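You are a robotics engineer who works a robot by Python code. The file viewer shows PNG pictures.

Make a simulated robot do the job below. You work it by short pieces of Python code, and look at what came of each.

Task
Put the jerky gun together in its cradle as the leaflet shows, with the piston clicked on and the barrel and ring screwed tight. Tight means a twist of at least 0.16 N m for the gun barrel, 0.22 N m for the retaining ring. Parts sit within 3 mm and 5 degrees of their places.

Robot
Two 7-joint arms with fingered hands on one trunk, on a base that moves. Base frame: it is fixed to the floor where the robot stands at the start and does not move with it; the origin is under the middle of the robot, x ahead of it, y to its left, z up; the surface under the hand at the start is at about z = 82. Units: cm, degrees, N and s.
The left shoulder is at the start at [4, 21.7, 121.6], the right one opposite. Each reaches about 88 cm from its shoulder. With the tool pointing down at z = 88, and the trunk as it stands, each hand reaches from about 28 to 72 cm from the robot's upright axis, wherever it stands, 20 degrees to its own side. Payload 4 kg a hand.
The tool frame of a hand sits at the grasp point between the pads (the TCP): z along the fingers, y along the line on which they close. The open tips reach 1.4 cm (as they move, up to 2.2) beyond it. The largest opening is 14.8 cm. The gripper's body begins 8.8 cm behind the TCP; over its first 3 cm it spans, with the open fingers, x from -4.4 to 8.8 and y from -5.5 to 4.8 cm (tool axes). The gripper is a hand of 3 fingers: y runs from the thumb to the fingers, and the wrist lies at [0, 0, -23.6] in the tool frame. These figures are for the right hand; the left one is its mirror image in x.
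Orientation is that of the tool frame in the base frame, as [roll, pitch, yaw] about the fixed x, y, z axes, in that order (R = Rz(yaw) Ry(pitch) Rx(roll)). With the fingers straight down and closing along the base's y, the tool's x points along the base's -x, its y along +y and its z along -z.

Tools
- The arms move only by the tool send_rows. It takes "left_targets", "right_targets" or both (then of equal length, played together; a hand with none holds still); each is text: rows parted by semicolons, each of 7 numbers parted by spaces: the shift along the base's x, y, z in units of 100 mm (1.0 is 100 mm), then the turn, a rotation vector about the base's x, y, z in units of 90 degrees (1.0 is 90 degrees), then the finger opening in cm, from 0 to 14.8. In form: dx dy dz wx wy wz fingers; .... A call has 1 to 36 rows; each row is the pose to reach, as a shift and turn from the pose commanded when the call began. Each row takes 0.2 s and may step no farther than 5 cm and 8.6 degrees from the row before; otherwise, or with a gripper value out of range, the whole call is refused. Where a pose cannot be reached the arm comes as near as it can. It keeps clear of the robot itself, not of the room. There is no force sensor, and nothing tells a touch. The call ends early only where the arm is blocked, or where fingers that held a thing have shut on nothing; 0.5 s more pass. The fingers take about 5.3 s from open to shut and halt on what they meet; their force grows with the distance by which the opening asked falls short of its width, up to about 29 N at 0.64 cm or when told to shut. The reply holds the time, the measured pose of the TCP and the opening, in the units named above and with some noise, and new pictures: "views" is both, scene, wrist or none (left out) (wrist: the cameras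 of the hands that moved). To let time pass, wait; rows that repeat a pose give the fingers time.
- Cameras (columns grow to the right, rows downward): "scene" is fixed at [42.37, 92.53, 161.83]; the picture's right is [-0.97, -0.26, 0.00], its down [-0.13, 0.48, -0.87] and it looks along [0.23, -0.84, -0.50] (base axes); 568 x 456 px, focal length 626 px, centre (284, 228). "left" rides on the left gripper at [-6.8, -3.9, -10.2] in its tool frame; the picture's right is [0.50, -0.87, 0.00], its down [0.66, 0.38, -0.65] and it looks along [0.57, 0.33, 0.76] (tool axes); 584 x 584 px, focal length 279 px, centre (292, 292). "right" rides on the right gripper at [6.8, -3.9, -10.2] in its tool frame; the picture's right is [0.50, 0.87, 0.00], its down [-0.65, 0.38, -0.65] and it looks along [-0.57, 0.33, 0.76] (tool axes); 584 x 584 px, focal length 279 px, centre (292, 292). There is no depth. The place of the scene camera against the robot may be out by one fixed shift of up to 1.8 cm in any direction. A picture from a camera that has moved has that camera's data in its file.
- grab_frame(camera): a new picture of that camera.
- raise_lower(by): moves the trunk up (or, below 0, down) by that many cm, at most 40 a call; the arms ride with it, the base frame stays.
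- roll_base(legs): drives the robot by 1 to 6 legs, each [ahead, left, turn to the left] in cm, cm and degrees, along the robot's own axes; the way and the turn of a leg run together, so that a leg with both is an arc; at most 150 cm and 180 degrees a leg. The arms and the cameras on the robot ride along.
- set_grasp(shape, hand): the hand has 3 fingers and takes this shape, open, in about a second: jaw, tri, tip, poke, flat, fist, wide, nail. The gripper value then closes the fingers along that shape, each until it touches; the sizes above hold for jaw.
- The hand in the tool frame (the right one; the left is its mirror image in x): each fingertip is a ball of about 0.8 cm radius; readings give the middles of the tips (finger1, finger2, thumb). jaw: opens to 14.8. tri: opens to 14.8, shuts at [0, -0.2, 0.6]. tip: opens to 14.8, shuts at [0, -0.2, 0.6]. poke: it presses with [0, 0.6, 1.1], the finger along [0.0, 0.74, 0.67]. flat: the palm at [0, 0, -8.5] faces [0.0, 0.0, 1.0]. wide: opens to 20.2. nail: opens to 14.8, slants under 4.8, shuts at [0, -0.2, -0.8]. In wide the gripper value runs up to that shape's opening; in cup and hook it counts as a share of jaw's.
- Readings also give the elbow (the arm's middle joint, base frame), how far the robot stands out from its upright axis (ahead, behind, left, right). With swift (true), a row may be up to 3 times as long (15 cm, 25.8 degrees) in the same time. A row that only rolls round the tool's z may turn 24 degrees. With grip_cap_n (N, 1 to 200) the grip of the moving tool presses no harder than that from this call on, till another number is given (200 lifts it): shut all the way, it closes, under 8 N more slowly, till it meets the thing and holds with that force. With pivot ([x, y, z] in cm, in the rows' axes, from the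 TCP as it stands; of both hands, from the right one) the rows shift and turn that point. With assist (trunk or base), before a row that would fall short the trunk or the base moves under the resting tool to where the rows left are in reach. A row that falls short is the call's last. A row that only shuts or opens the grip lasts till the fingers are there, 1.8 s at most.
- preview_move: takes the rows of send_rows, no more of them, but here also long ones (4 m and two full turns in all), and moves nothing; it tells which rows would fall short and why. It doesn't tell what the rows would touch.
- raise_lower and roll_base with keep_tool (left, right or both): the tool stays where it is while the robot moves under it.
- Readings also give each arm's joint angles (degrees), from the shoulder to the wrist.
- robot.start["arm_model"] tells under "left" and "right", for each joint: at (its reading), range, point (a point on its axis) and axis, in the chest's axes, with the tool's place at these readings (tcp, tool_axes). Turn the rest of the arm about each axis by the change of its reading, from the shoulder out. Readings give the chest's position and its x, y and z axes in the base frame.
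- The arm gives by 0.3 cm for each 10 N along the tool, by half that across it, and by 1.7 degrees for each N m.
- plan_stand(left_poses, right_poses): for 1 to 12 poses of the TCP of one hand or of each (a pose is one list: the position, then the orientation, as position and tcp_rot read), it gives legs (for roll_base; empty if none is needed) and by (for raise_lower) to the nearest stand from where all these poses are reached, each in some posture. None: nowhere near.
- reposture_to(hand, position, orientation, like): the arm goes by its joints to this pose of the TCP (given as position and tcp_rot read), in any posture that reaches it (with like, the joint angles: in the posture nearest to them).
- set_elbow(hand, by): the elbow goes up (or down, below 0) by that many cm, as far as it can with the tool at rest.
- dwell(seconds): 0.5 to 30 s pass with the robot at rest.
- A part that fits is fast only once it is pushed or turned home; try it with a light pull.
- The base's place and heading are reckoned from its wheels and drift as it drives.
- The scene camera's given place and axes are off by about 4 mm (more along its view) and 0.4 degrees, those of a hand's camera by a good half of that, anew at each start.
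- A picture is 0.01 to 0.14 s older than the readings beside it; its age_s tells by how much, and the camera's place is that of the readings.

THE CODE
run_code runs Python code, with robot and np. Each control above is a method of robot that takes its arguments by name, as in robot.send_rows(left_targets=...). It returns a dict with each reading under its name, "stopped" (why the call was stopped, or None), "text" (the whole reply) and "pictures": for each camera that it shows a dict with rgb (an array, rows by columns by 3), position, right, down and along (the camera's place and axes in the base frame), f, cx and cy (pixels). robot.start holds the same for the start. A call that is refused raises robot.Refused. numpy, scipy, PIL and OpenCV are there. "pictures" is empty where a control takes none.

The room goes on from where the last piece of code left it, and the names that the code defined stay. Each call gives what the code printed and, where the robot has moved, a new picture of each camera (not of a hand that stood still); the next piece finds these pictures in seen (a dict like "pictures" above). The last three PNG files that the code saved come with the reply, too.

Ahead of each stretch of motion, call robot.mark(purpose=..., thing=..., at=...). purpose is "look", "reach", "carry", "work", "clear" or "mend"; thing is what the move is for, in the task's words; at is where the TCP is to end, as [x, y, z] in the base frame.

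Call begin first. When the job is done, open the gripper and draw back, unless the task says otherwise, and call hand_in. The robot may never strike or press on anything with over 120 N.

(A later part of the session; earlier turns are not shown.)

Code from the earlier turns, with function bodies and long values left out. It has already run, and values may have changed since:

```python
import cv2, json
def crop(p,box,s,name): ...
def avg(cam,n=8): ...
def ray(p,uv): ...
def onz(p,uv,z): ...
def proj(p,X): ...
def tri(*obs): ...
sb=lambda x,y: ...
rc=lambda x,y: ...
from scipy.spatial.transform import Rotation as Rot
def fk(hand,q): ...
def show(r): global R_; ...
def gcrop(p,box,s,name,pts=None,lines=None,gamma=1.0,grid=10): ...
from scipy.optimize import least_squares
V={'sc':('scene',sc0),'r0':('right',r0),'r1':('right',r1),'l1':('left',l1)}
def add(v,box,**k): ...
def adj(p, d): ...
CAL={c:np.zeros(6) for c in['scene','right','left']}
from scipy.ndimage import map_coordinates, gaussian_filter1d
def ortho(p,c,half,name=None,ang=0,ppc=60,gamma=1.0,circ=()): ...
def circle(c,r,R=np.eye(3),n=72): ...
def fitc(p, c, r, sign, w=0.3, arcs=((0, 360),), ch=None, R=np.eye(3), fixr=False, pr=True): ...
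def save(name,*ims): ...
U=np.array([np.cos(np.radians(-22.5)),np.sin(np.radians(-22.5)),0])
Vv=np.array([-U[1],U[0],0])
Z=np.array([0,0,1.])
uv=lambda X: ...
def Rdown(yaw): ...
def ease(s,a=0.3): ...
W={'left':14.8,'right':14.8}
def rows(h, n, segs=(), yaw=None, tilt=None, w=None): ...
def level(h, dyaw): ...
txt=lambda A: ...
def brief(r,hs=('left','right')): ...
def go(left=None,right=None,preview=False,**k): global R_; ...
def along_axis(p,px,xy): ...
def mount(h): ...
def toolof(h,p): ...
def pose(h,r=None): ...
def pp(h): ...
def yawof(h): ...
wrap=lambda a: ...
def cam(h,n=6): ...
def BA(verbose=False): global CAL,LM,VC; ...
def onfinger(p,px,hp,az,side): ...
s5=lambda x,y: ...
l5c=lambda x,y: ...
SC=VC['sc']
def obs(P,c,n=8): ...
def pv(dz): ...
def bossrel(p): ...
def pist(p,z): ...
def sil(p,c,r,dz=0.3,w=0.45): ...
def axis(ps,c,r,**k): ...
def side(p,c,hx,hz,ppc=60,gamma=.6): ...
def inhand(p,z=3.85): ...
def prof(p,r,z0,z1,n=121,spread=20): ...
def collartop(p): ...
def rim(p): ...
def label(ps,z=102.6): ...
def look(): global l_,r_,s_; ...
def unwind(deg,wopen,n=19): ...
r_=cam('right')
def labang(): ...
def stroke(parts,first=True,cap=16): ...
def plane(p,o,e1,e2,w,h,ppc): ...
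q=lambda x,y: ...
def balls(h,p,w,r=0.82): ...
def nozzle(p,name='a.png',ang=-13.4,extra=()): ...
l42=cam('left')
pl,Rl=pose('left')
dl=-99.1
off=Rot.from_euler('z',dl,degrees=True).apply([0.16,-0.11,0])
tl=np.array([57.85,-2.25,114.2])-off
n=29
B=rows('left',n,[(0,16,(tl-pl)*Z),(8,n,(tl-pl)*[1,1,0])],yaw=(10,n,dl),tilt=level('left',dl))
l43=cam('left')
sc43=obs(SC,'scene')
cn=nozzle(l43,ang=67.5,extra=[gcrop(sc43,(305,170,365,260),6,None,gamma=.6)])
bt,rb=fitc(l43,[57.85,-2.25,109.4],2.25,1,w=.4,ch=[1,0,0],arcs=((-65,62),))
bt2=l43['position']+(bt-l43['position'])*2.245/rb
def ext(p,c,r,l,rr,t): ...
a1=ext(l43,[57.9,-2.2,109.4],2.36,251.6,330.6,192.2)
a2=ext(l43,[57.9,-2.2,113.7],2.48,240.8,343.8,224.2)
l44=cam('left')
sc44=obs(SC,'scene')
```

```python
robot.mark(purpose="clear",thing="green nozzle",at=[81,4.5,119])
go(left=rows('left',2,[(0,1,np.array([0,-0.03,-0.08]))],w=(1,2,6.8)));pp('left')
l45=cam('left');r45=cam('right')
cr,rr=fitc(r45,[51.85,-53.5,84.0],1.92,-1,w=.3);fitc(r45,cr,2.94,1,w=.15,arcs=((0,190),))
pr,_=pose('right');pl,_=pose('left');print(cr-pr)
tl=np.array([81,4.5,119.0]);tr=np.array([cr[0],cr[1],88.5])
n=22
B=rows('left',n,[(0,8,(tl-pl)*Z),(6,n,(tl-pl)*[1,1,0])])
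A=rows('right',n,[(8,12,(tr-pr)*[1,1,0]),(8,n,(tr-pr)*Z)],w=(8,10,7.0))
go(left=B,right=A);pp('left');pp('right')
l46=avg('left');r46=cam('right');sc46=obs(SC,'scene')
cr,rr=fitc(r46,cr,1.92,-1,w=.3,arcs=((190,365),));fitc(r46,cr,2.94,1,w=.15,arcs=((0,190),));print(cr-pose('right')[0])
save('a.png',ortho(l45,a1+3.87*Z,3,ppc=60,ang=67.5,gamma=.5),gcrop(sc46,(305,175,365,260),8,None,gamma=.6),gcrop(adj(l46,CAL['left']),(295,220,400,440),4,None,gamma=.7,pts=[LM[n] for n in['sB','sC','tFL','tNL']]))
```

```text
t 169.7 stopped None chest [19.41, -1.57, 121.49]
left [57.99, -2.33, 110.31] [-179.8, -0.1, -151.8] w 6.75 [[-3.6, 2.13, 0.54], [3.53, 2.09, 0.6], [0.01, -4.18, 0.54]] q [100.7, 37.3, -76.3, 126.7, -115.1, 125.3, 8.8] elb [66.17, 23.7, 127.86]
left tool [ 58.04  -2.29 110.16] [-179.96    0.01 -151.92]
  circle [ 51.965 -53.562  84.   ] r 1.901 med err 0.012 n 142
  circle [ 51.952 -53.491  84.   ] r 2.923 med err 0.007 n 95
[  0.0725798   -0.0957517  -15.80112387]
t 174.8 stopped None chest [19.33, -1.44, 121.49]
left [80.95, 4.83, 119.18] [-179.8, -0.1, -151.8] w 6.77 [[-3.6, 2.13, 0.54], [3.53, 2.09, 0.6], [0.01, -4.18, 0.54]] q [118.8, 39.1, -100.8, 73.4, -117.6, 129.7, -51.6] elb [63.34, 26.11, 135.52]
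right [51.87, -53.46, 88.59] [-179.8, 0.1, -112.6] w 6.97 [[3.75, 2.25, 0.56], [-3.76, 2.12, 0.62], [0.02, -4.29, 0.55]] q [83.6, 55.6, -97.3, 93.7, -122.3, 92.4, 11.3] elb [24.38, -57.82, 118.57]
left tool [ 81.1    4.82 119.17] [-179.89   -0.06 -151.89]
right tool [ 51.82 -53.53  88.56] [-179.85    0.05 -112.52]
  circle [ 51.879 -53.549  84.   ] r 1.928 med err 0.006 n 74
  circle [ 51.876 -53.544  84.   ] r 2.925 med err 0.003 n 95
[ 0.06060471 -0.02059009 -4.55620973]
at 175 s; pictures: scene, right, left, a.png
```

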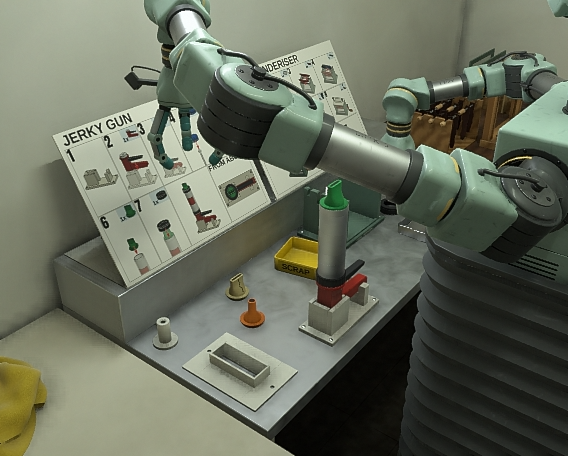

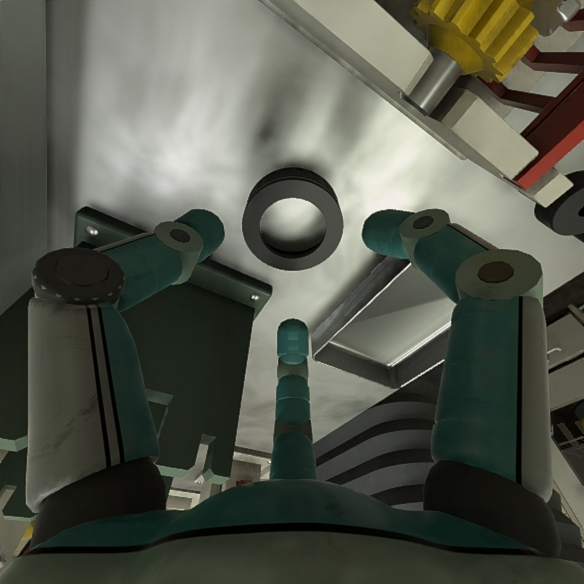

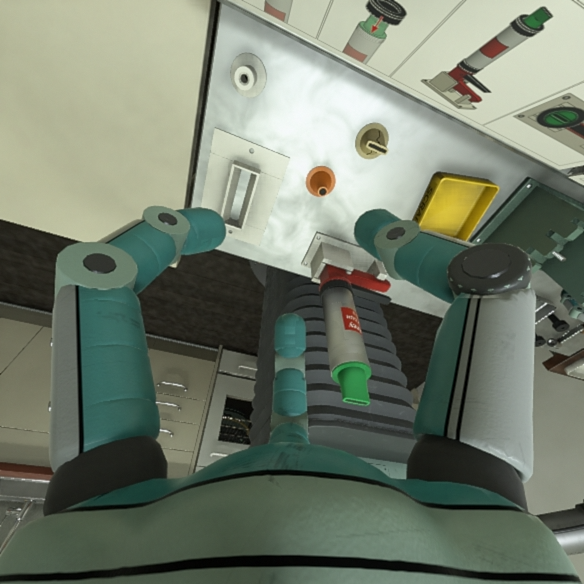

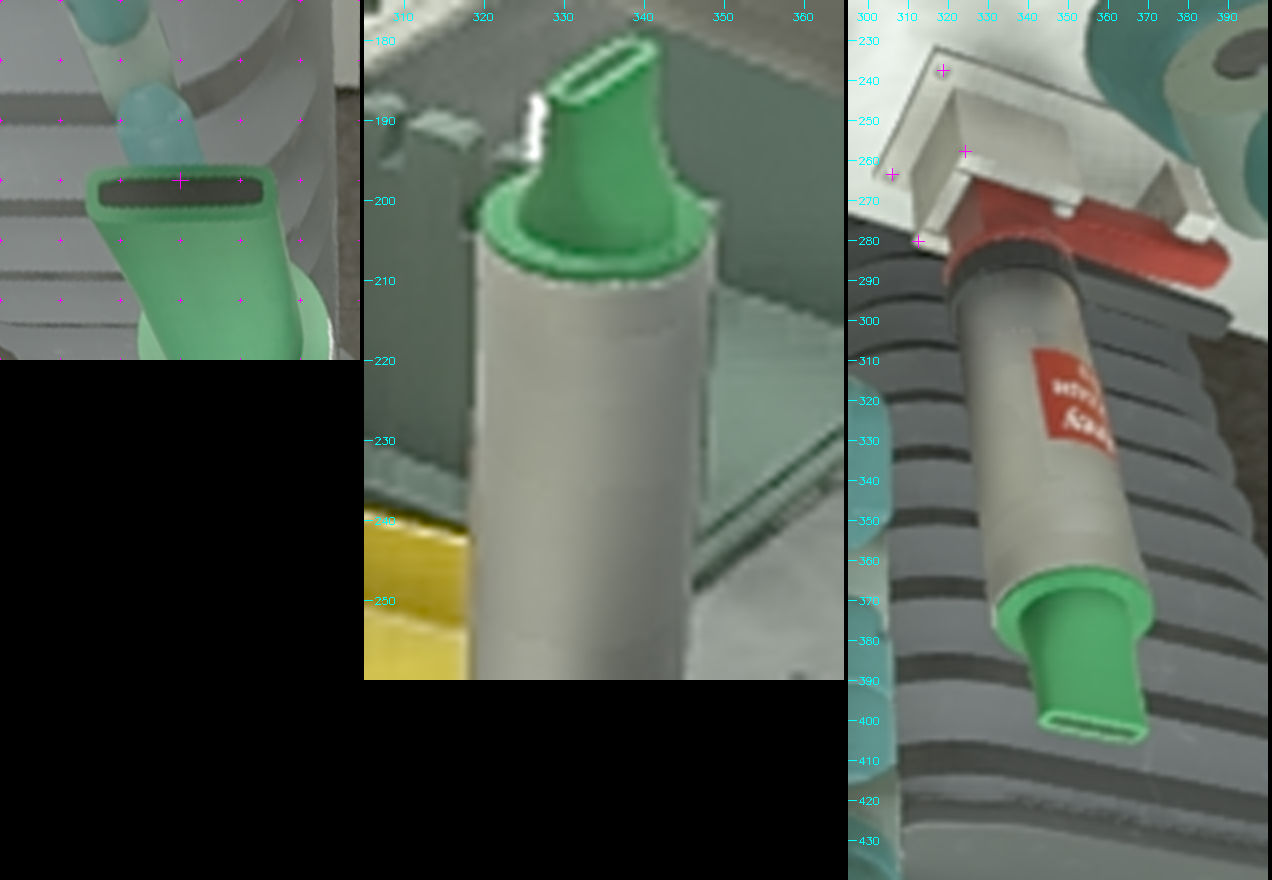

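```python
robot.mark(purpose="reach",thing="retaining ring",at=[51.9,-53.5,83.8])
go(right=rows('right',8,[(0,3,[0.05,-0.02,0]),(0,8,(83.78-88.57)*Z)]));pp('right')
r47=cam('right');c47,_=fitc(r47,cr,2.93,1,w=.25,arcs=((0,70),(120,190)));e=c47-pose('right')[0];print(e)
if np.linalg.norm(e[:2])<0.3 and abs(e[2]-.22)<0.25 and not R_['stopped']:
    go(right=rows('right',2,w=(0,1,4.9)),grip_cap_n=15);pp('right')
r48=cam('right')
save('a.png',gcrop(r47,(190,170,400,360),3,None,gamma=.5),gcrop(r48,(190,170,400,360),3,None,gamma=.5))
```

```text
t 176.8 stopped None chest [19.34, -1.45, 121.49]
right [52.1, -53.45, 83.92] [-179.8, 0.1, -112.6] w 6.97 [[3.75, 2.25, 0.56], [-3.76, 2.12, 0.62], [0.02, -4.29, 0.55]] q [77.7, 53.8, -96.9, 90.2, -123.0, 86.5, 12.8] elb [25.12, -57.22, 116.0]
right tool [ 52.   -53.5   83.74] [-179.85    0.11 -112.62]
  circle [ 51.92  -53.466  84.   ] r 2.922 med err 0.004 n 70
[-0.07649251  0.03142649  0.2578359 ]
t 178.1 stopped None chest [19.34, -1.45, 121.49]
right [52.14, -53.42, 83.87] [-179.8, 0.1, -112.6] w 5.34 [[2.88, 1.57, 0.61], [-3.11, 1.75, 0.71], [-0.03, -3.31, 0.49]] q [77.6, 53.7, -96.9, 90.1, -123.0, 86.5, 12.8] elb [25.12, -57.22, 116.0]
right tool [ 52.03 -53.47  83.69] [-179.85    0.11 -112.59]
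at 178 s; pictures: scene, right, a.png
```

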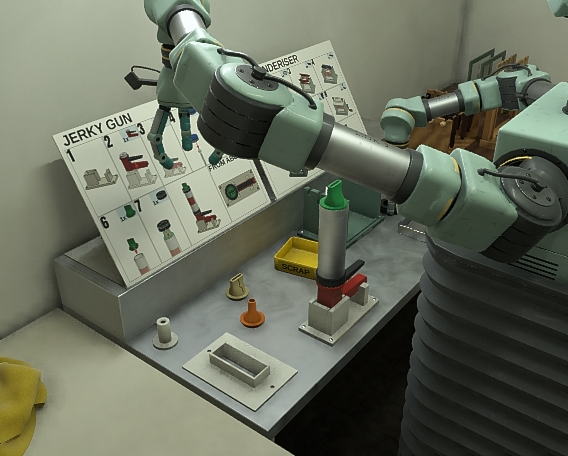

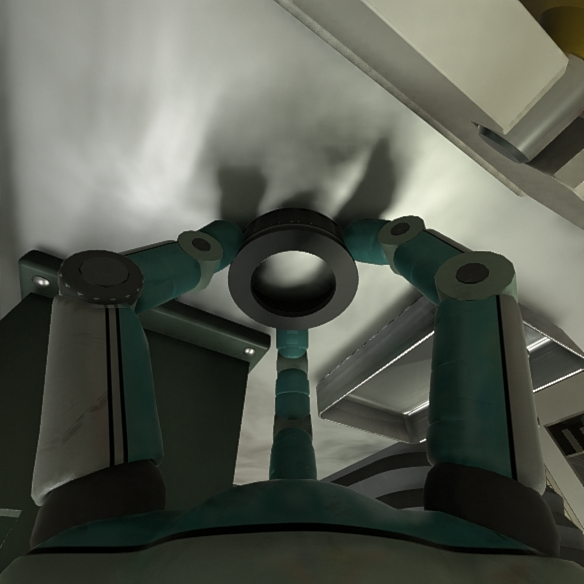

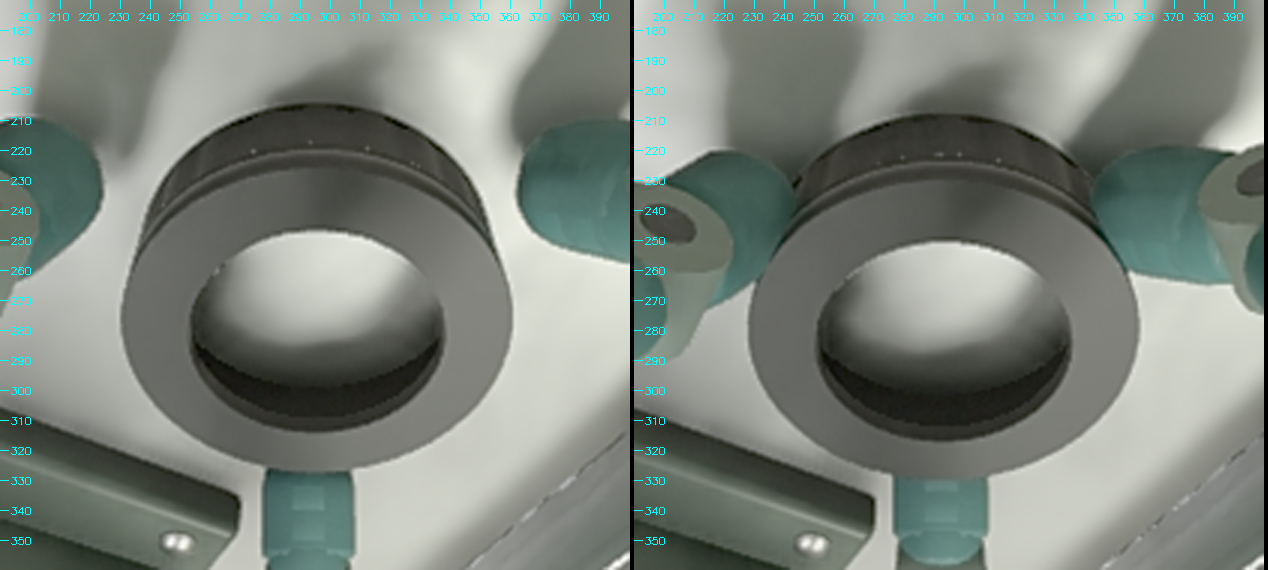

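```python
V['l46']=('left',l46)
add('l46',(295-848/4,220,4),sC=(943,69),sB=(891,172),nz=(1093,727))
add('sc',(305-364/8,175,8),nz=(603,70))
cal_keep={k:v.copy() for k,v in CAL.items()}
BA();LO=VC['l46'];SC=VC['sc'];print('spout',LM['nz'],'hole',LM['hole'])
pr,_=pose('right');tr=np.array([57.78,-2.3,116.2]);dy=200
n=36
A=rows('right',n,[(0,16,(tr-pr)*Z+1.3*Z),(8,n-1,(tr-pr)*[1,1,0]),(32,n,-1.3*Z)],yaw=(8,n,dy,0.12),tilt=0.6*level('right',dy),w=(0,1,4.5))
go(right=A,preview=True)
robot.mark(purpose="carry",thing="retaining ring",at=[57.8,-2.3,110.5])
go(right=A);pp('right')
l49=obs(LO,'left');sc49=obs(SC,'scene');r49=cam('right')
AX=LM['nz']*[1,1,0]
save('a.png',*[side(p,AX+112*Z,4,6,60,gamma=.5) for p in[l49,sc49]],gcrop(r49,(220,150,370,350),3,None,gamma=.5))
```

```text
rms px 0.19 worst [(('sc', 'p1'), [0.3, -0.8]), (('l2', 'mc1'), [-0.6, 0.1]), (('sc', 'hol'), [-0.2, -0.6]), (('r0', 'bt'), [0.2, 0.5])]
scene [ 1.4   0.89  0.27 -0.48 -0.15 -0.25]
right [-0.09 -0.2   0.02 -0.19 -0.03  0.16]
left [ 0.09  0.1  -0.41 -0.14  0.17 -0.02]
spout [ 57.72479546  -2.14386376 113.4719515 ] hole [57.84562824 -2.14165173 94.71917007]
right hand would fall short: row 32, 33, 34, 35, 36 (row 32: joint 6, 7 at its end (1 is at the shoulder); short by 0.2 cm and 34.0 degrees; another posture of the arm reaches the last pose; with assist the robot looks for a place from which the rows are in reach)
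right fingertips at the last pose, as now bent (base frame): [[59.5, 0.5, 115.8], [59.4, -5.5, 115.8], [54.4, -2.1, 115.9]]
t 186.3 stopped None chest [19.51, -1.28, 121.55]
right [57.61, -2.27, 116.24] [-179.8, 0.1, 87.3] w 5.32 [[2.87, 1.71, 0.53], [-3.11, 1.75, 0.71], [-0.03, -3.31, 0.49]] q [119.5, -7.2, -88.8, 87.5, -95.2, 107.7, -139.6] elb [46.02, -27.85, 139.29]
right tool [ 57.62  -2.25 116.33] [-179.83   -0.05   87.26]
at 186 s; pictures: scene, right, a.png
```

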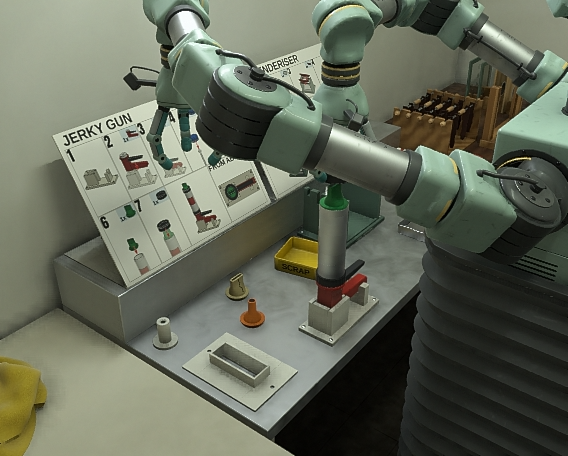

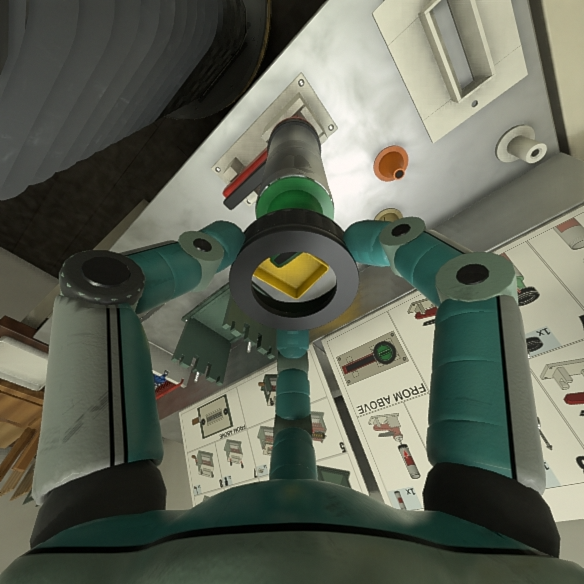

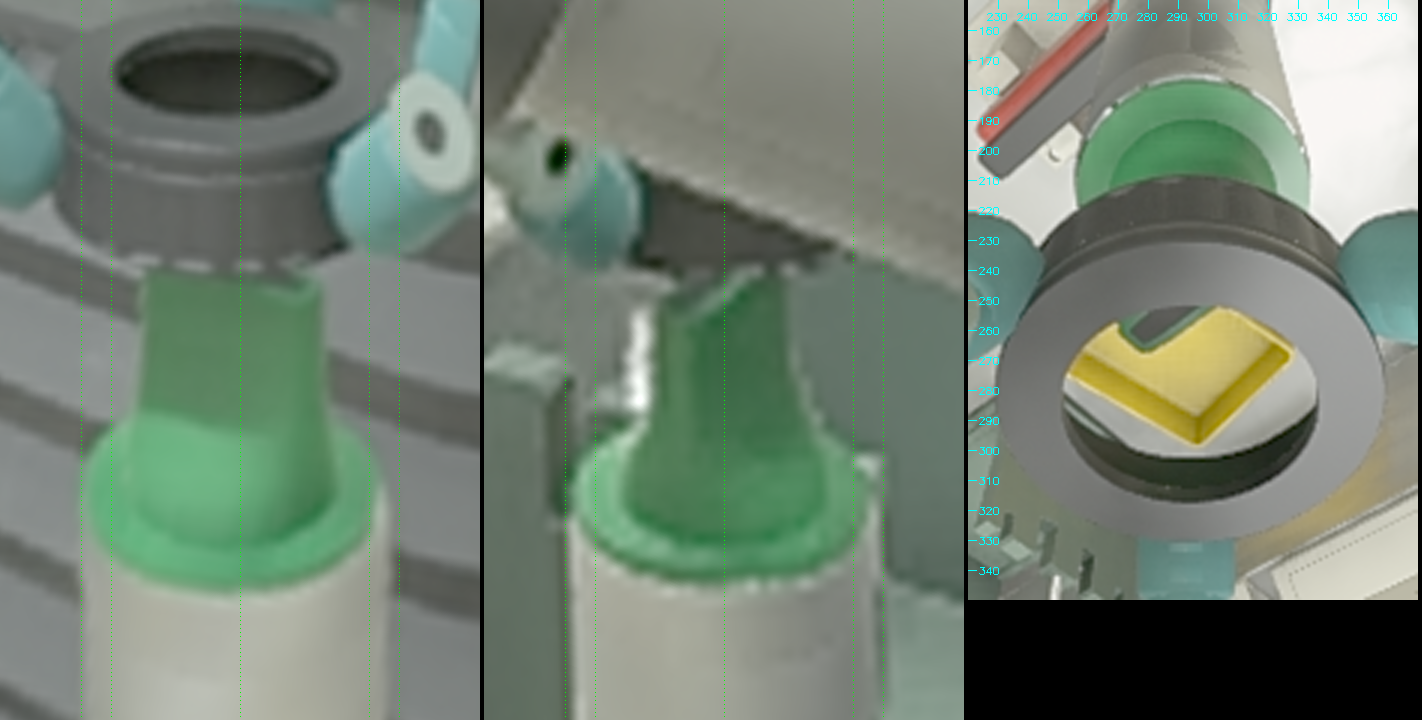

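```python
go(right=rows('right',8,[(0,2,[0.045,0.13,0]),(0,8,-4.6*Z)]));pp('right')
AX=np.array([57.70,-2.21,0])
def look2():
    global l_,s_,r_
    l_=obs(LO,'left');s_=obs(SC,'scene');r_=cam('right',10)
    save('a.png',*[side(p,AX+110.5*Z,3.8,5,60,gamma=.5) for p in[l_,s_]],gcrop(r_,(220,150,370,360),3,None,gamma=.5))
look2()
```

```text
t 188.4 stopped None chest [19.52, -1.29, 121.54]
right [57.8, -2.19, 111.81] [-179.8, 0.1, 87.3] w 5.32 [[2.87, 1.71, 0.53], [-3.11, 1.75, 0.71], [-0.03, -3.31, 0.49]] q [114.1, -7.5, -90.2, 91.0, -99.1, 104.4, -135.0] elb [47.4, -28.28, 136.4]
right tool [ 57.86  -2.28 111.88] [-179.86    0.01   87.24]
at 188 s; pictures: scene, right, a.png
```

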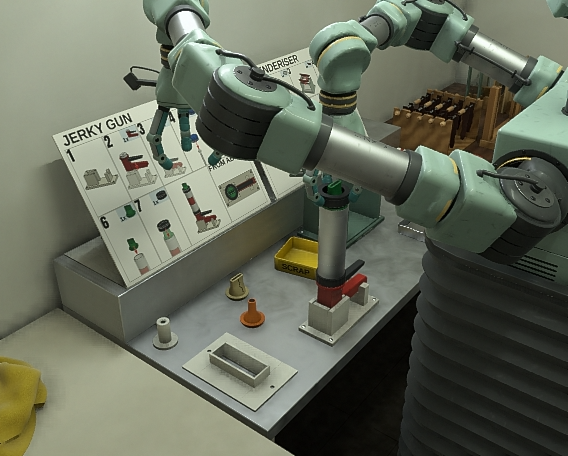

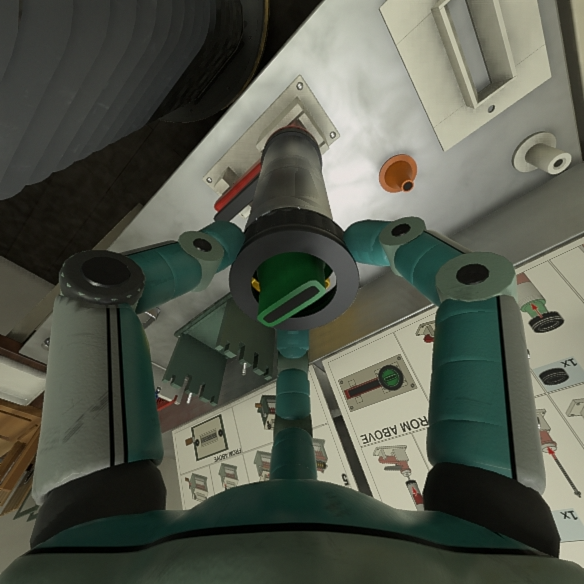

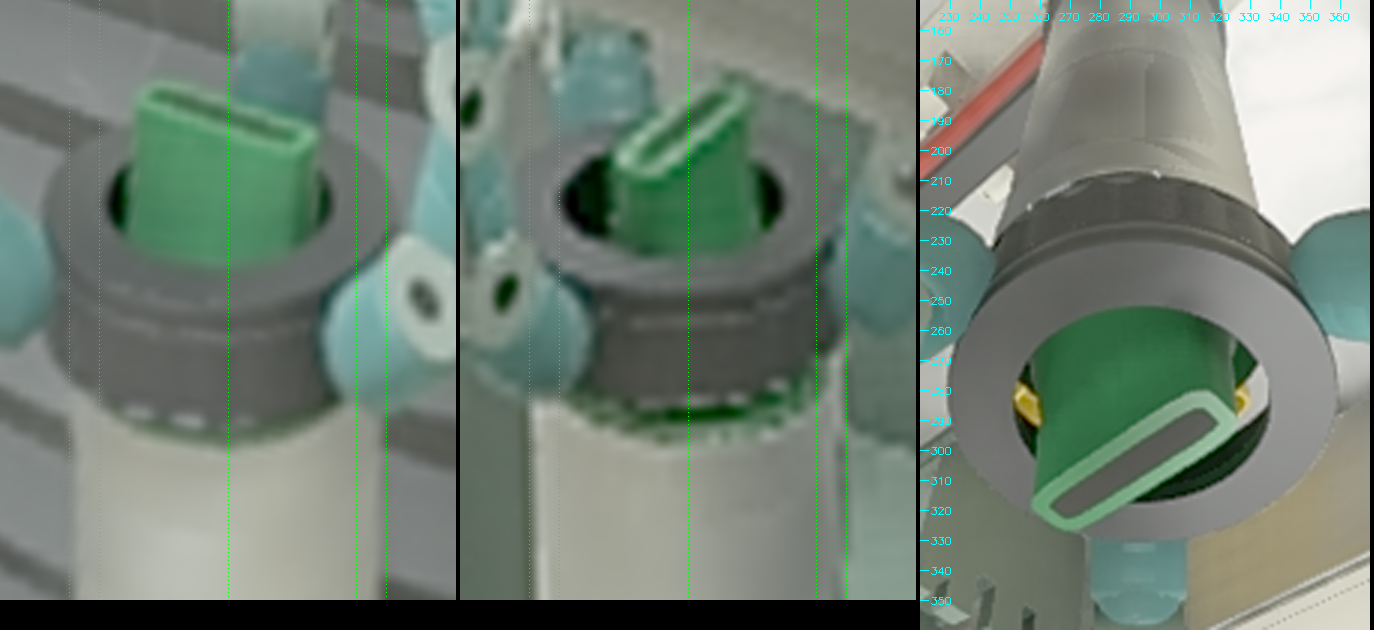

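```python
robot.mark(purpose="work",thing="retaining ring",at=[57.7,-2.2,109.9])
go(right=rows('right',7,[(0,2,[-0.25,0.05,0]),(1,7,-1.35*Z)]));pp('right');look2()
```

```text
t 190.3 stopped None chest [19.47, -1.28, 121.54]
right [57.62, -2.03, 110.66] [-179.9, 0.0, 87.3] w 5.23 [[2.87, 1.71, 0.53], [-3.05, 1.86, 0.6], [0.05, -3.26, 0.63]] q [113.0, -7.4, -90.6, 92.4, -99.7, 103.3, -133.3] elb [47.92, -28.2, 135.38]
right tool [ 57.66  -2.18 110.8 ] [-179.97   -0.13   87.29]
at 190 s; pictures: scene, right, a.png
```

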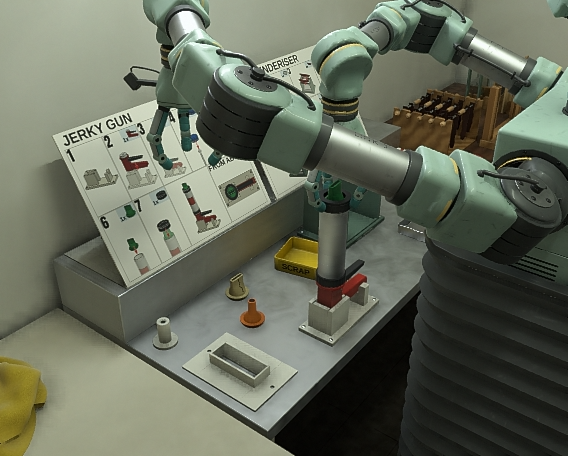

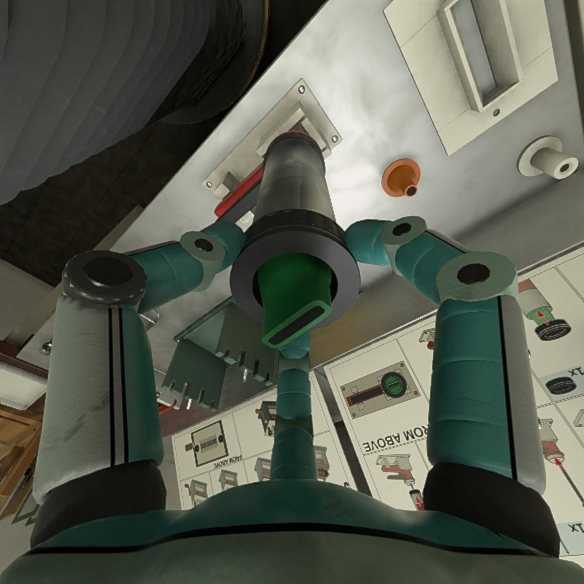

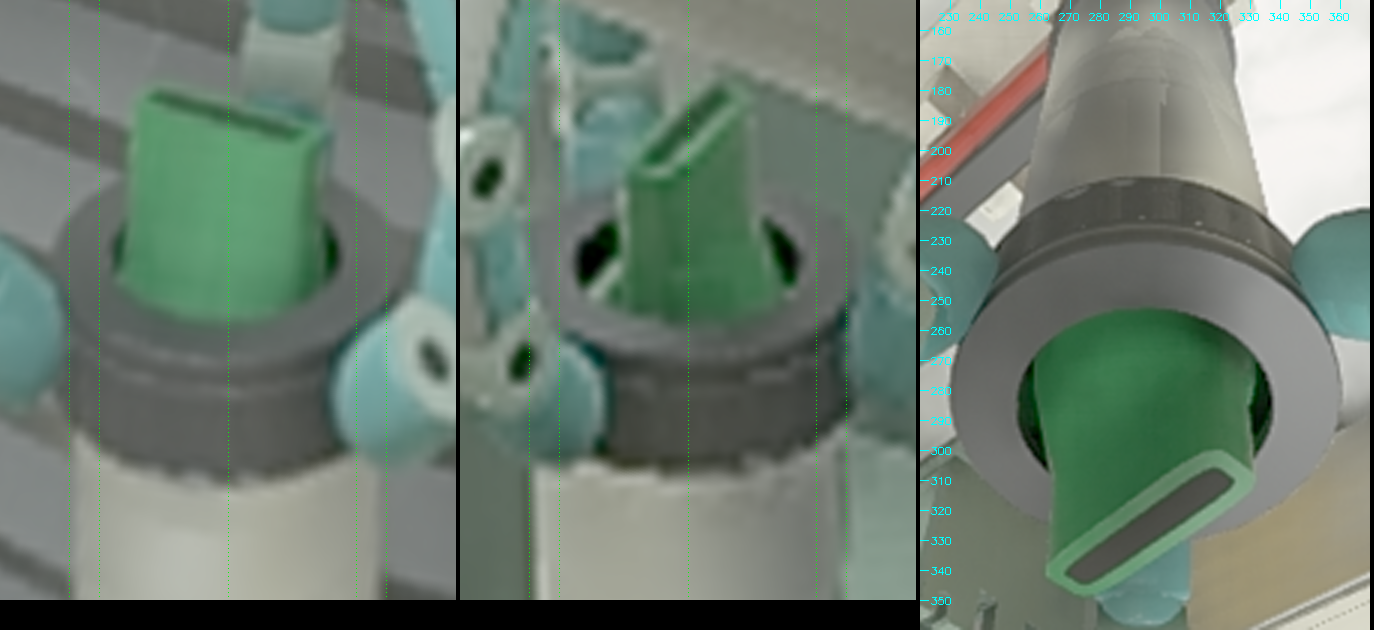

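```python
def ringz():
    o=[]
    for p in[l_,s_]:
        zs,I=prof(p,1.92,109.4,112,n=261,spread=20);G=gaussian_filter1d(I[:,1]-I[:,0],6,order=1);a=zs[G.argmax()]
        zs,I=prof(p,0.01,113.3,114.8,n=151);G=gaussian_filter1d(I[:,1]-I[:,2],6,order=1);o+=[round(a,2),round(zs[G.argmin()]-a,2)]
    return np.array(o)
def slot(p):
    t,R=pose('right');o=ortho(p,[t[0],t[1],113.45],2.2,ppc=60,ang=67.5).astype(float)
    gm=((o[...,1]-o[...,0])/(o.sum(2)+1)<0.045).astype(np.uint8);n,lab=cv2.connectedComponents(gm)
    best=None
    for k in range(1,n):
        y,x=np.nonzero(lab==k)
        if 2000<len(x)<7000 and x.min()>0 and y.min()>0 and x.max()<263 and y.max()<263:
            w,v=np.linalg.eigh(np.cov(x,-y));best=(round(67.5+np.degrees(np.arctan(v[1,1]/v[0,1])),1),round(np.sqrt(12*w[1])/60,3))
    return best
def side_defl():
    f=np.array(R_['right_fingertips']);return [round(float(-f[i,0]*np.sin(np.radians(a))+f[i,1]*np.cos(np.radians(a))),2) for i,a in enumerate([30,150,270])]
ycmd=87.5;tot=0
def turn(dg,grip=False,cap=15):
    global ycmd,tot
    n=int(np.ceil(dg/8.4/0.9));k=1 if grip else 0
    go(right=rows('right',n+k,[(k,n+k,-0.3*dg/360*Z)],yaw=(k,n+k,-dg,0.1),w=(0,1,4.5)),grip_cap_n=cap);ycmd-=dg;tot+=dg
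    look2();lag=wrap((yawof('right')+R_['right_tcp_rot'][2])/2-ycmd)
    print('total',tot,'wrist lag',round(lag,2),'fingers',side_defl(),'ring',ringz(),'slot',slot(r_))
    return lag>0.75 or min(side_defl())<-0.33 or bool(R_['stopped'])
print(ringz(),slot(r_))
for dg in[150,150]:
    if turn(dg):break
```

```text
[111.33   2.09 111.13   2.98] (np.float64(73.1), np.float64(2.607))
t 194.9 stopped None chest [19.53, -1.28, 121.57]
right [57.48, -2.2, 110.59] [-179.8, -0.1, -62.6] w 5.44 [[2.83, 1.71, 0.46], [-3.05, 1.78, 0.52], [-0.04, -3.24, 0.49]] q [105.1, -7.6, -82.1, 93.1, -113.9, 116.2, 13.7] elb [49.26, -28.56, 131.28]
total 150 wrist lag -0.11 fingers [0.07, -0.02, -0.04] ring [111.48   2.19 110.94   2.73] slot (np.float64(73.1), np.float64(2.592))
t 199.6 stopped None chest [19.43, -1.32, 121.4]
right [57.48, -2.09, 110.46] [-179.9, 0.2, 147.6] w 5.44 [[2.83, 1.71, 0.46], [-3.05, 1.78, 0.52], [-0.04, -3.24, 0.49]] q [94.5, -10.5, -70.7, 92.7, -138.0, 139.0, 151.4] elb [50.27, -27.58, 125.18]
total 300 wrist lag 0.09 fingers [0.07, -0.02, -0.04] ring [111.07   2.36 110.87   3.18] slot (np.float64(73.4), np.float64(2.616))
at 200 s; pictures: scene, right, a.png
```

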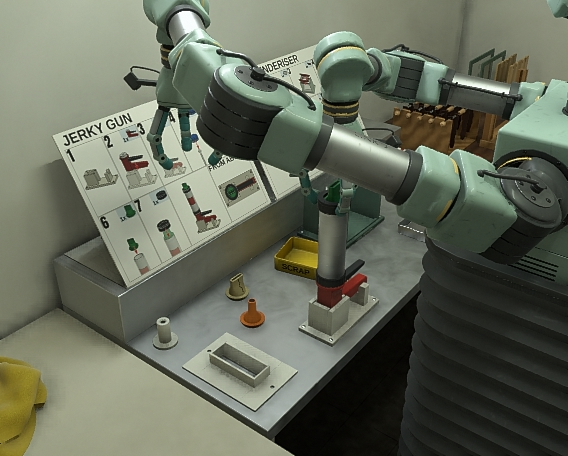

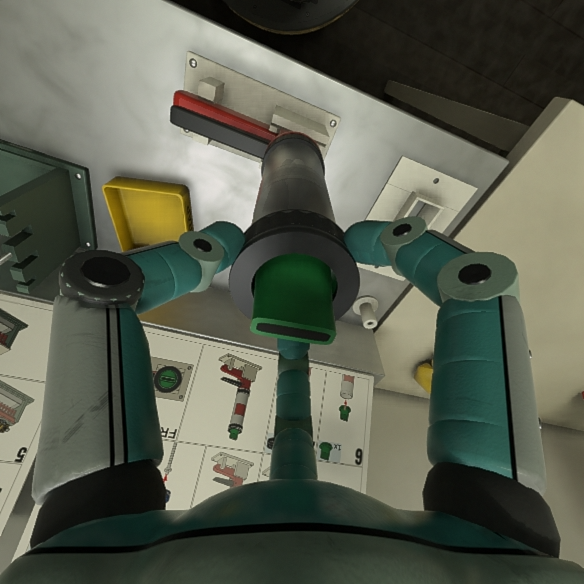

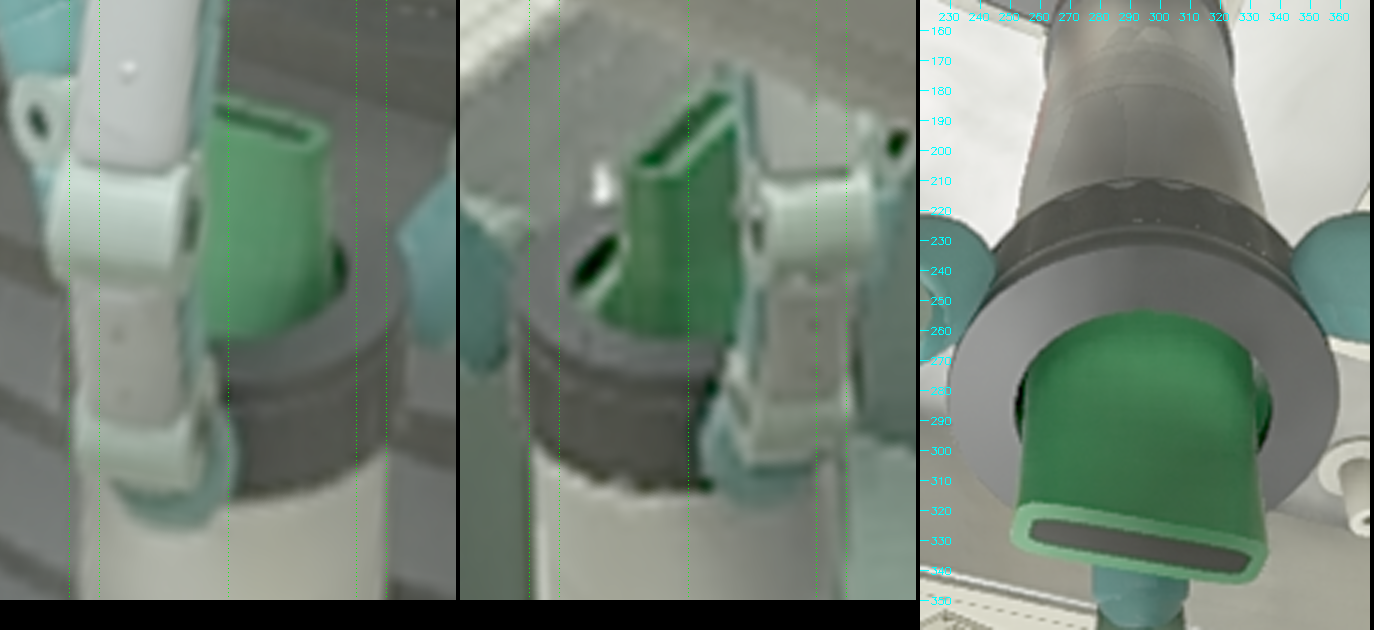

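```python
unwind(326,7.3);ycmd+=326
look2();print(ringz(),slot(r_))
def ringin():
    t,R=pose('right');a=np.degrees(np.arctan2(*(np.array(r_['position'])-t)[1::-1]))
    c,r=fitc(r_,t+0.45*Z,1.92,-1,w=.3,ch=[-1,1,0],arcs=((a-60,a+60),),fixr=True,pr=False);return (c-t).round(2)
print(ringin())
```

```text
t 205.0 stopped None chest [19.54, -1.39, 121.53]
right [57.62, -2.02, 110.17] [-179.9, 0.1, 113.3] w 7.24 [[3.9, 2.24, 0.59], [-3.89, 2.22, 0.49], [0.04, -4.38, 0.66]] q [114.0, -7.4, -92.6, 93.0, -97.6, 100.3, -158.3] elb [47.34, -28.23, 135.97]
right tool [ 57.48  -2.23 110.16] [-179.99    0.    113.45]
[111.09   2.34 110.9    3.2 ] (np.float64(73.0), np.float64(2.584))
[ 0.27 -0.23  0.45]
at 205 s; pictures: scene, right, a.png
```

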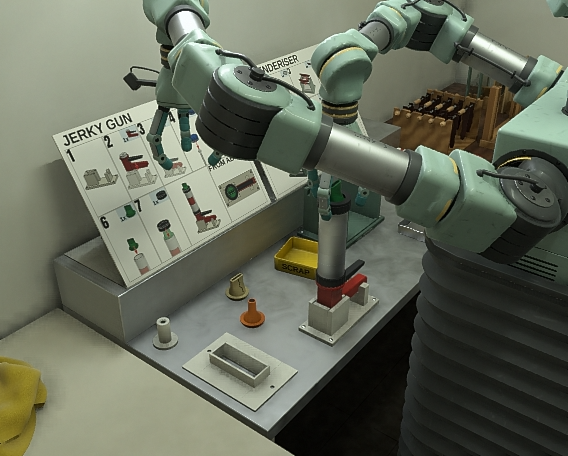

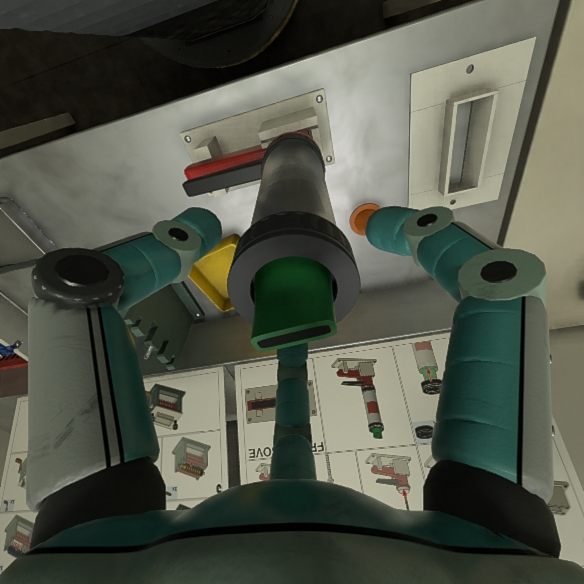

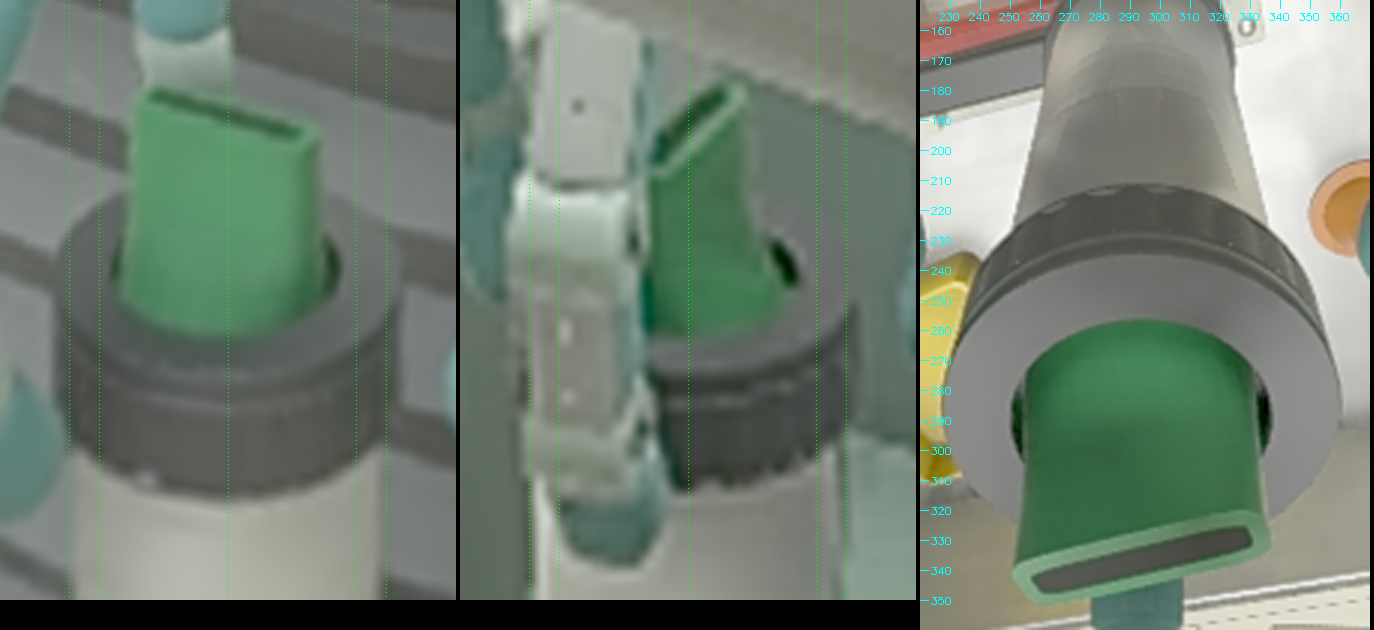

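```python
def turn(dg,grip=False,cap=15,pre=None):
    global ycmd,tot
    n=int(np.ceil(dg/8.4/0.9));k=(1 if grip else 0)+(1 if pre is not None else 0)
    A=rows('right',n+k,[(k,n+k,-0.3*dg/360*Z)]+([(0,1,pre)] if pre is not None else []),yaw=(k,n+k,-dg,0.1),w=(0,1,4.5))
    if pre is not None: A[0,6]=W['right']-0.5
    go(right=A,grip_cap_n=cap);ycmd-=dg;tot+=dg
    look2();lag=(wrap(yawof('right')-ycmd)+wrap(R_['right_tcp_rot'][2]-ycmd))/2
    print('total',tot,'wrist lag',round(lag,2),'fingers',side_defl(),'ring',ringz(),'slot',slot(r_))
    return lag>0.6 or min(side_defl())<-0.33 or bool(R_['stopped'])
if not turn(165,True,pre=np.array([0.06,-0.04,0.22])): turn(160)
```

```text
t 210.8 stopped None chest [19.4, -1.35, 121.35]
right [57.44, -2.06, 110.21] [-179.8, 0.2, -51.9] w 5.54 [[2.93, 1.53, 0.46], [-3.02, 1.67, 0.58], [0.06, -3.4, 0.52]] q [107.0, -7.4, -84.9, 93.3, -109.7, 111.8, 4.4] elb [48.76, -28.99, 132.5]
total 465 wrist lag -0.37 fingers [-0.14, 0.06, 0.06] ring [111.13   2.49 110.71   3.21] slot (np.float64(73.0), np.float64(2.672))
t 215.7 stopped None chest [19.43, -1.31, 121.39]
right [57.82, -2.19, 110.06] [-179.7, -0.3, 148.4] w 5.57 [[2.97, 1.55, 0.5], [-3.05, 1.59, 0.49], [0.06, -3.4, 0.52]] q [94.4, -10.1, -71.4, 92.8, -137.0, 137.7, 151.1] elb [50.07, -27.82, 124.93]
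total 625 wrist lag -0.05 fingers [-0.14, 0.15, 0.06] ring [110.96   2.48 110.77   2.62] slot (np.float64(72.8), np.float64(2.636))
at 216 s; pictures: scene, right, a.png
```

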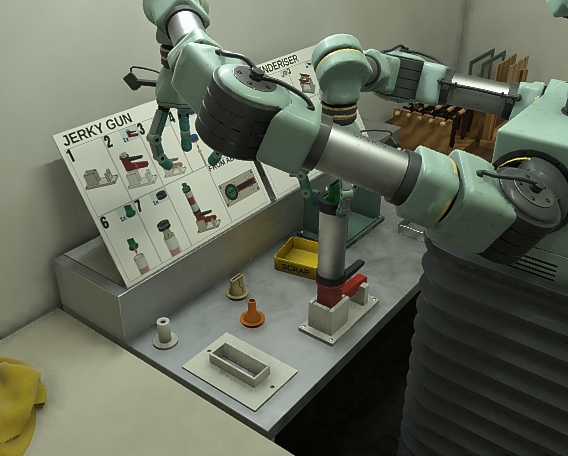

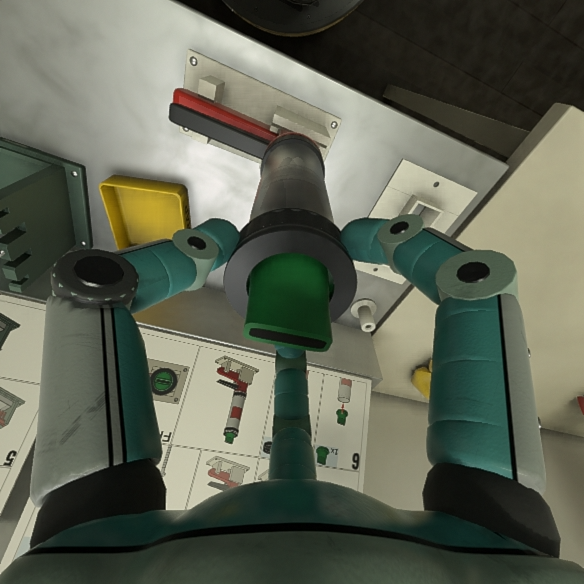

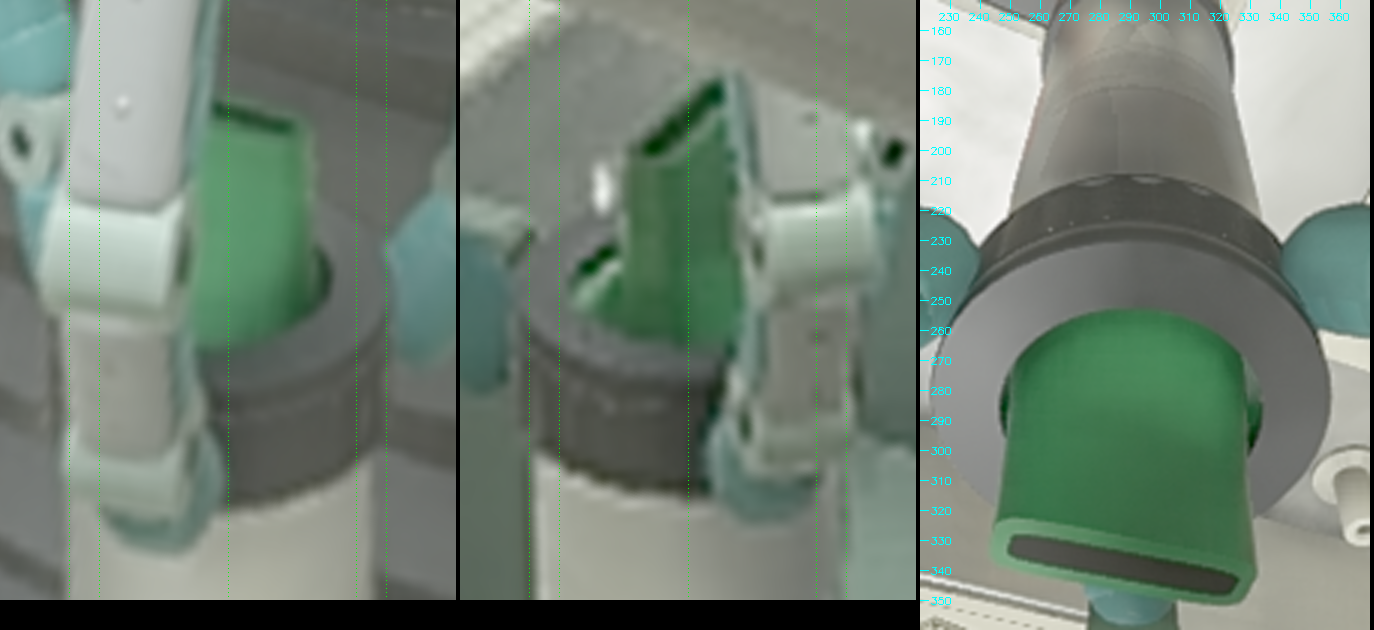

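```python
unwind(266,7.3,16);ycmd+=266
if not turn(110,True): turn(155)
```

```text
t 220.5 stopped None chest [19.44, -1.29, 121.42]
right [57.5, -2.09, 110.04] [-179.9, 0.0, 54.3] w 7.26 [[3.83, 2.23, 0.65], [-3.86, 2.18, 0.47], [-0.05, -4.35, 0.45]] q [112.6, -7.4, -91.3, 93.0, -99.7, 102.3, -99.7] elb [48.03, -28.3, 135.31]
right tool [ 57.61  -2.24 110.14] [-179.95    0.04   54.29]
t 225.4 stopped None chest [19.49, -1.29, 121.46]
right [57.58, -2.0, 110.04] [-179.7, 0.0, -55.3] w 5.57 [[3.0, 1.73, 0.5], [-3.0, 1.7, 0.54], [-0.02, -3.4, 0.48]] q [107.2, -7.4, -85.5, 93.5, -109.3, 110.8, 8.7] elb [48.55, -28.72, 132.33]
total 735 wrist lag 0.12 fingers [-0.0, 0.03, -0.02] ring [110.92   2.69 110.51   3.37] slot (np.float64(72.7), np.float64(2.608))
t 230.1 stopped None chest [19.48, -1.34, 121.47]
right [57.56, -2.22, 109.86] [-179.9, 0.0, 149.5] w 5.55 [[3.0, 1.73, 0.5], [-3.0, 1.7, 0.54], [-0.02, -3.4, 0.48]] q [95.1, -9.9, -72.4, 93.2, -134.7, 135.4, 152.0] elb [50.27, -27.79, 125.41]
total 890 wrist lag -0.01 fingers [-0.0, 0.03, -0.02] ring [110.68   2.78 110.39   3.53] slot (np.float64(73.3), np.float64(2.625))
at 230 s; pictures: scene, a.png
```

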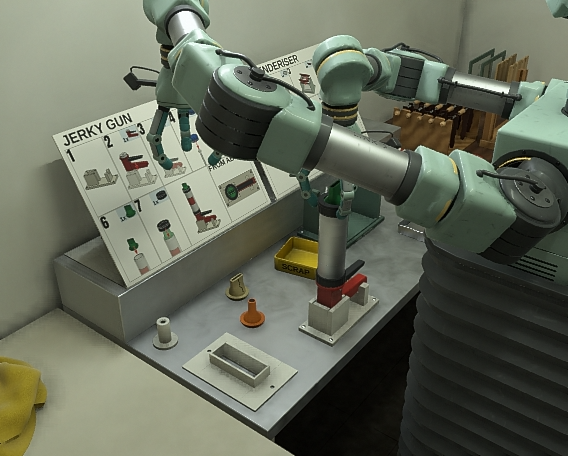

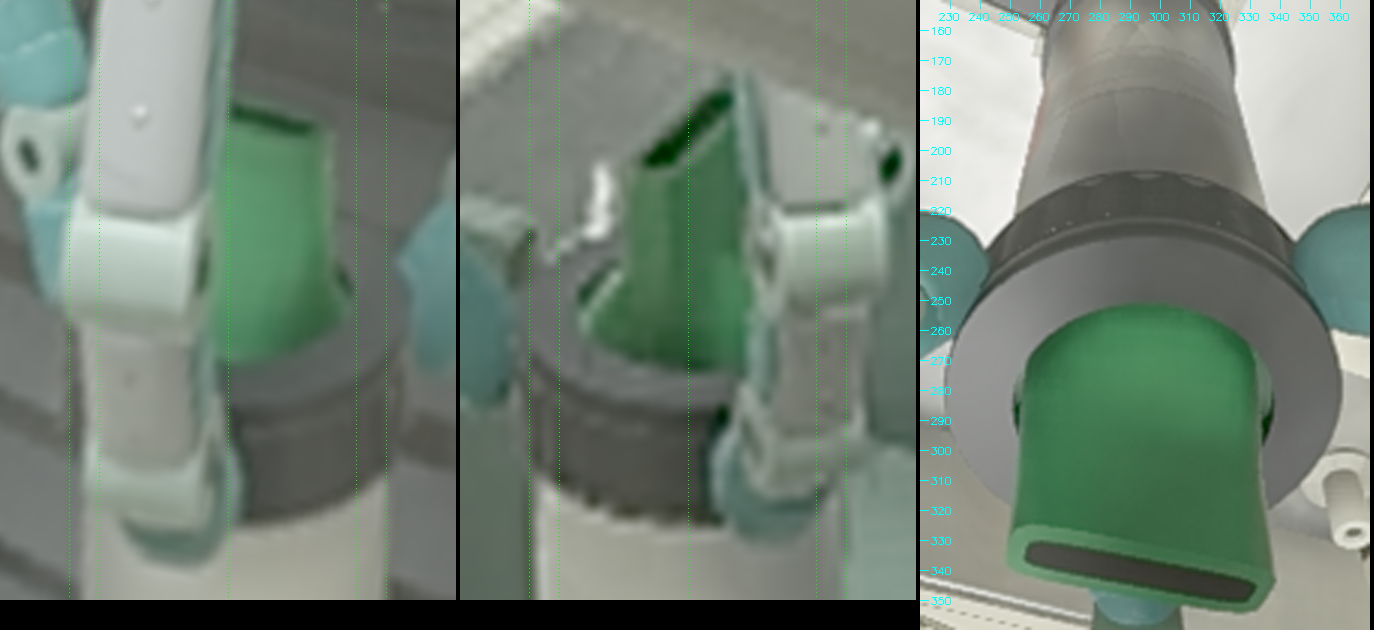

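```python
unwind(277.8,7.0,16);ycmd+=277.8
look2()
def spout(p):
    t,R=pose('right');c=np.array([t[0],t[1],113.45]);o=ortho(p,c,2.2,ppc=60,ang=67.5).astype(float)
    gm=((o[...,1]-o[...,0])/(o.sum(2)+1)<0.045).astype(np.uint8);n,lab=cv2.connectedComponents(gm)
    for k in range(1,n):
        y,x=np.nonzero(lab==k)
        if 2000<len(x)<7000 and x.min()>0 and y.min()>0 and x.max()<263 and y.max()<263:
            return c+((x.mean()+.5)/60-2.2)*Vv-(2.2-(y.mean()+.5)/60)*U-t
e=spout(r_);print('spout from tool',e,uv(e),slot(r_))
assert np.linalg.norm(e[:2])<0.5
d=e*[1,1,0]+0.4*U+(e[2]-0.35)*Z
robot.mark(purpose="mend",thing="green nozzle",at=(pose('right')[0]+d).round(1).tolist())
go(right=rows('right',9,[(0,6,d)],w=(2,9,3.0)));pp('right');look2();print(uv(spout(r_)),slot(r_))
```

```text
t 235.6 stopped None chest [19.45, -1.32, 121.44]
right [57.59, -2.22, 109.9] [-180.0, 0.5, 67.0] w 7.09 [[3.82, 2.15, 0.61], [-3.72, 2.08, 0.52], [0.01, -4.31, 0.5]] q [112.9, -7.6, -91.8, 92.7, -99.3, 102.0, -112.4] elb [47.9, -28.38, 135.36]
right tool [ 57.53  -2.12 109.88] [-179.8     0.32   66.95]
spout from tool [0.13418433 0.02280751 3.56545514] [0.12 0.07 3.57] (np.float64(72.8), np.float64(2.552))
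t 238.7 stopped None chest [19.44, -1.31, 121.44]
right [58.19, -2.32, 113.13] [-180.0, 0.5, 67.0] w 3.05 [[2.1, 1.08, 0.56], [-1.99, 1.14, 0.58], [0.01, -2.22, 0.54]] q [116.4, -7.6, -90.7, 89.0, -96.9, 104.9, -116.9] elb [46.88, -27.95, 137.26]
right tool [ 58.2   -2.27 113.07] [-179.84    0.3    66.99]
[-0.46 -0.07  0.38] (np.float64(69.1), np.float64(2.554))
at 239 s; pictures: scene, right, a.png
```

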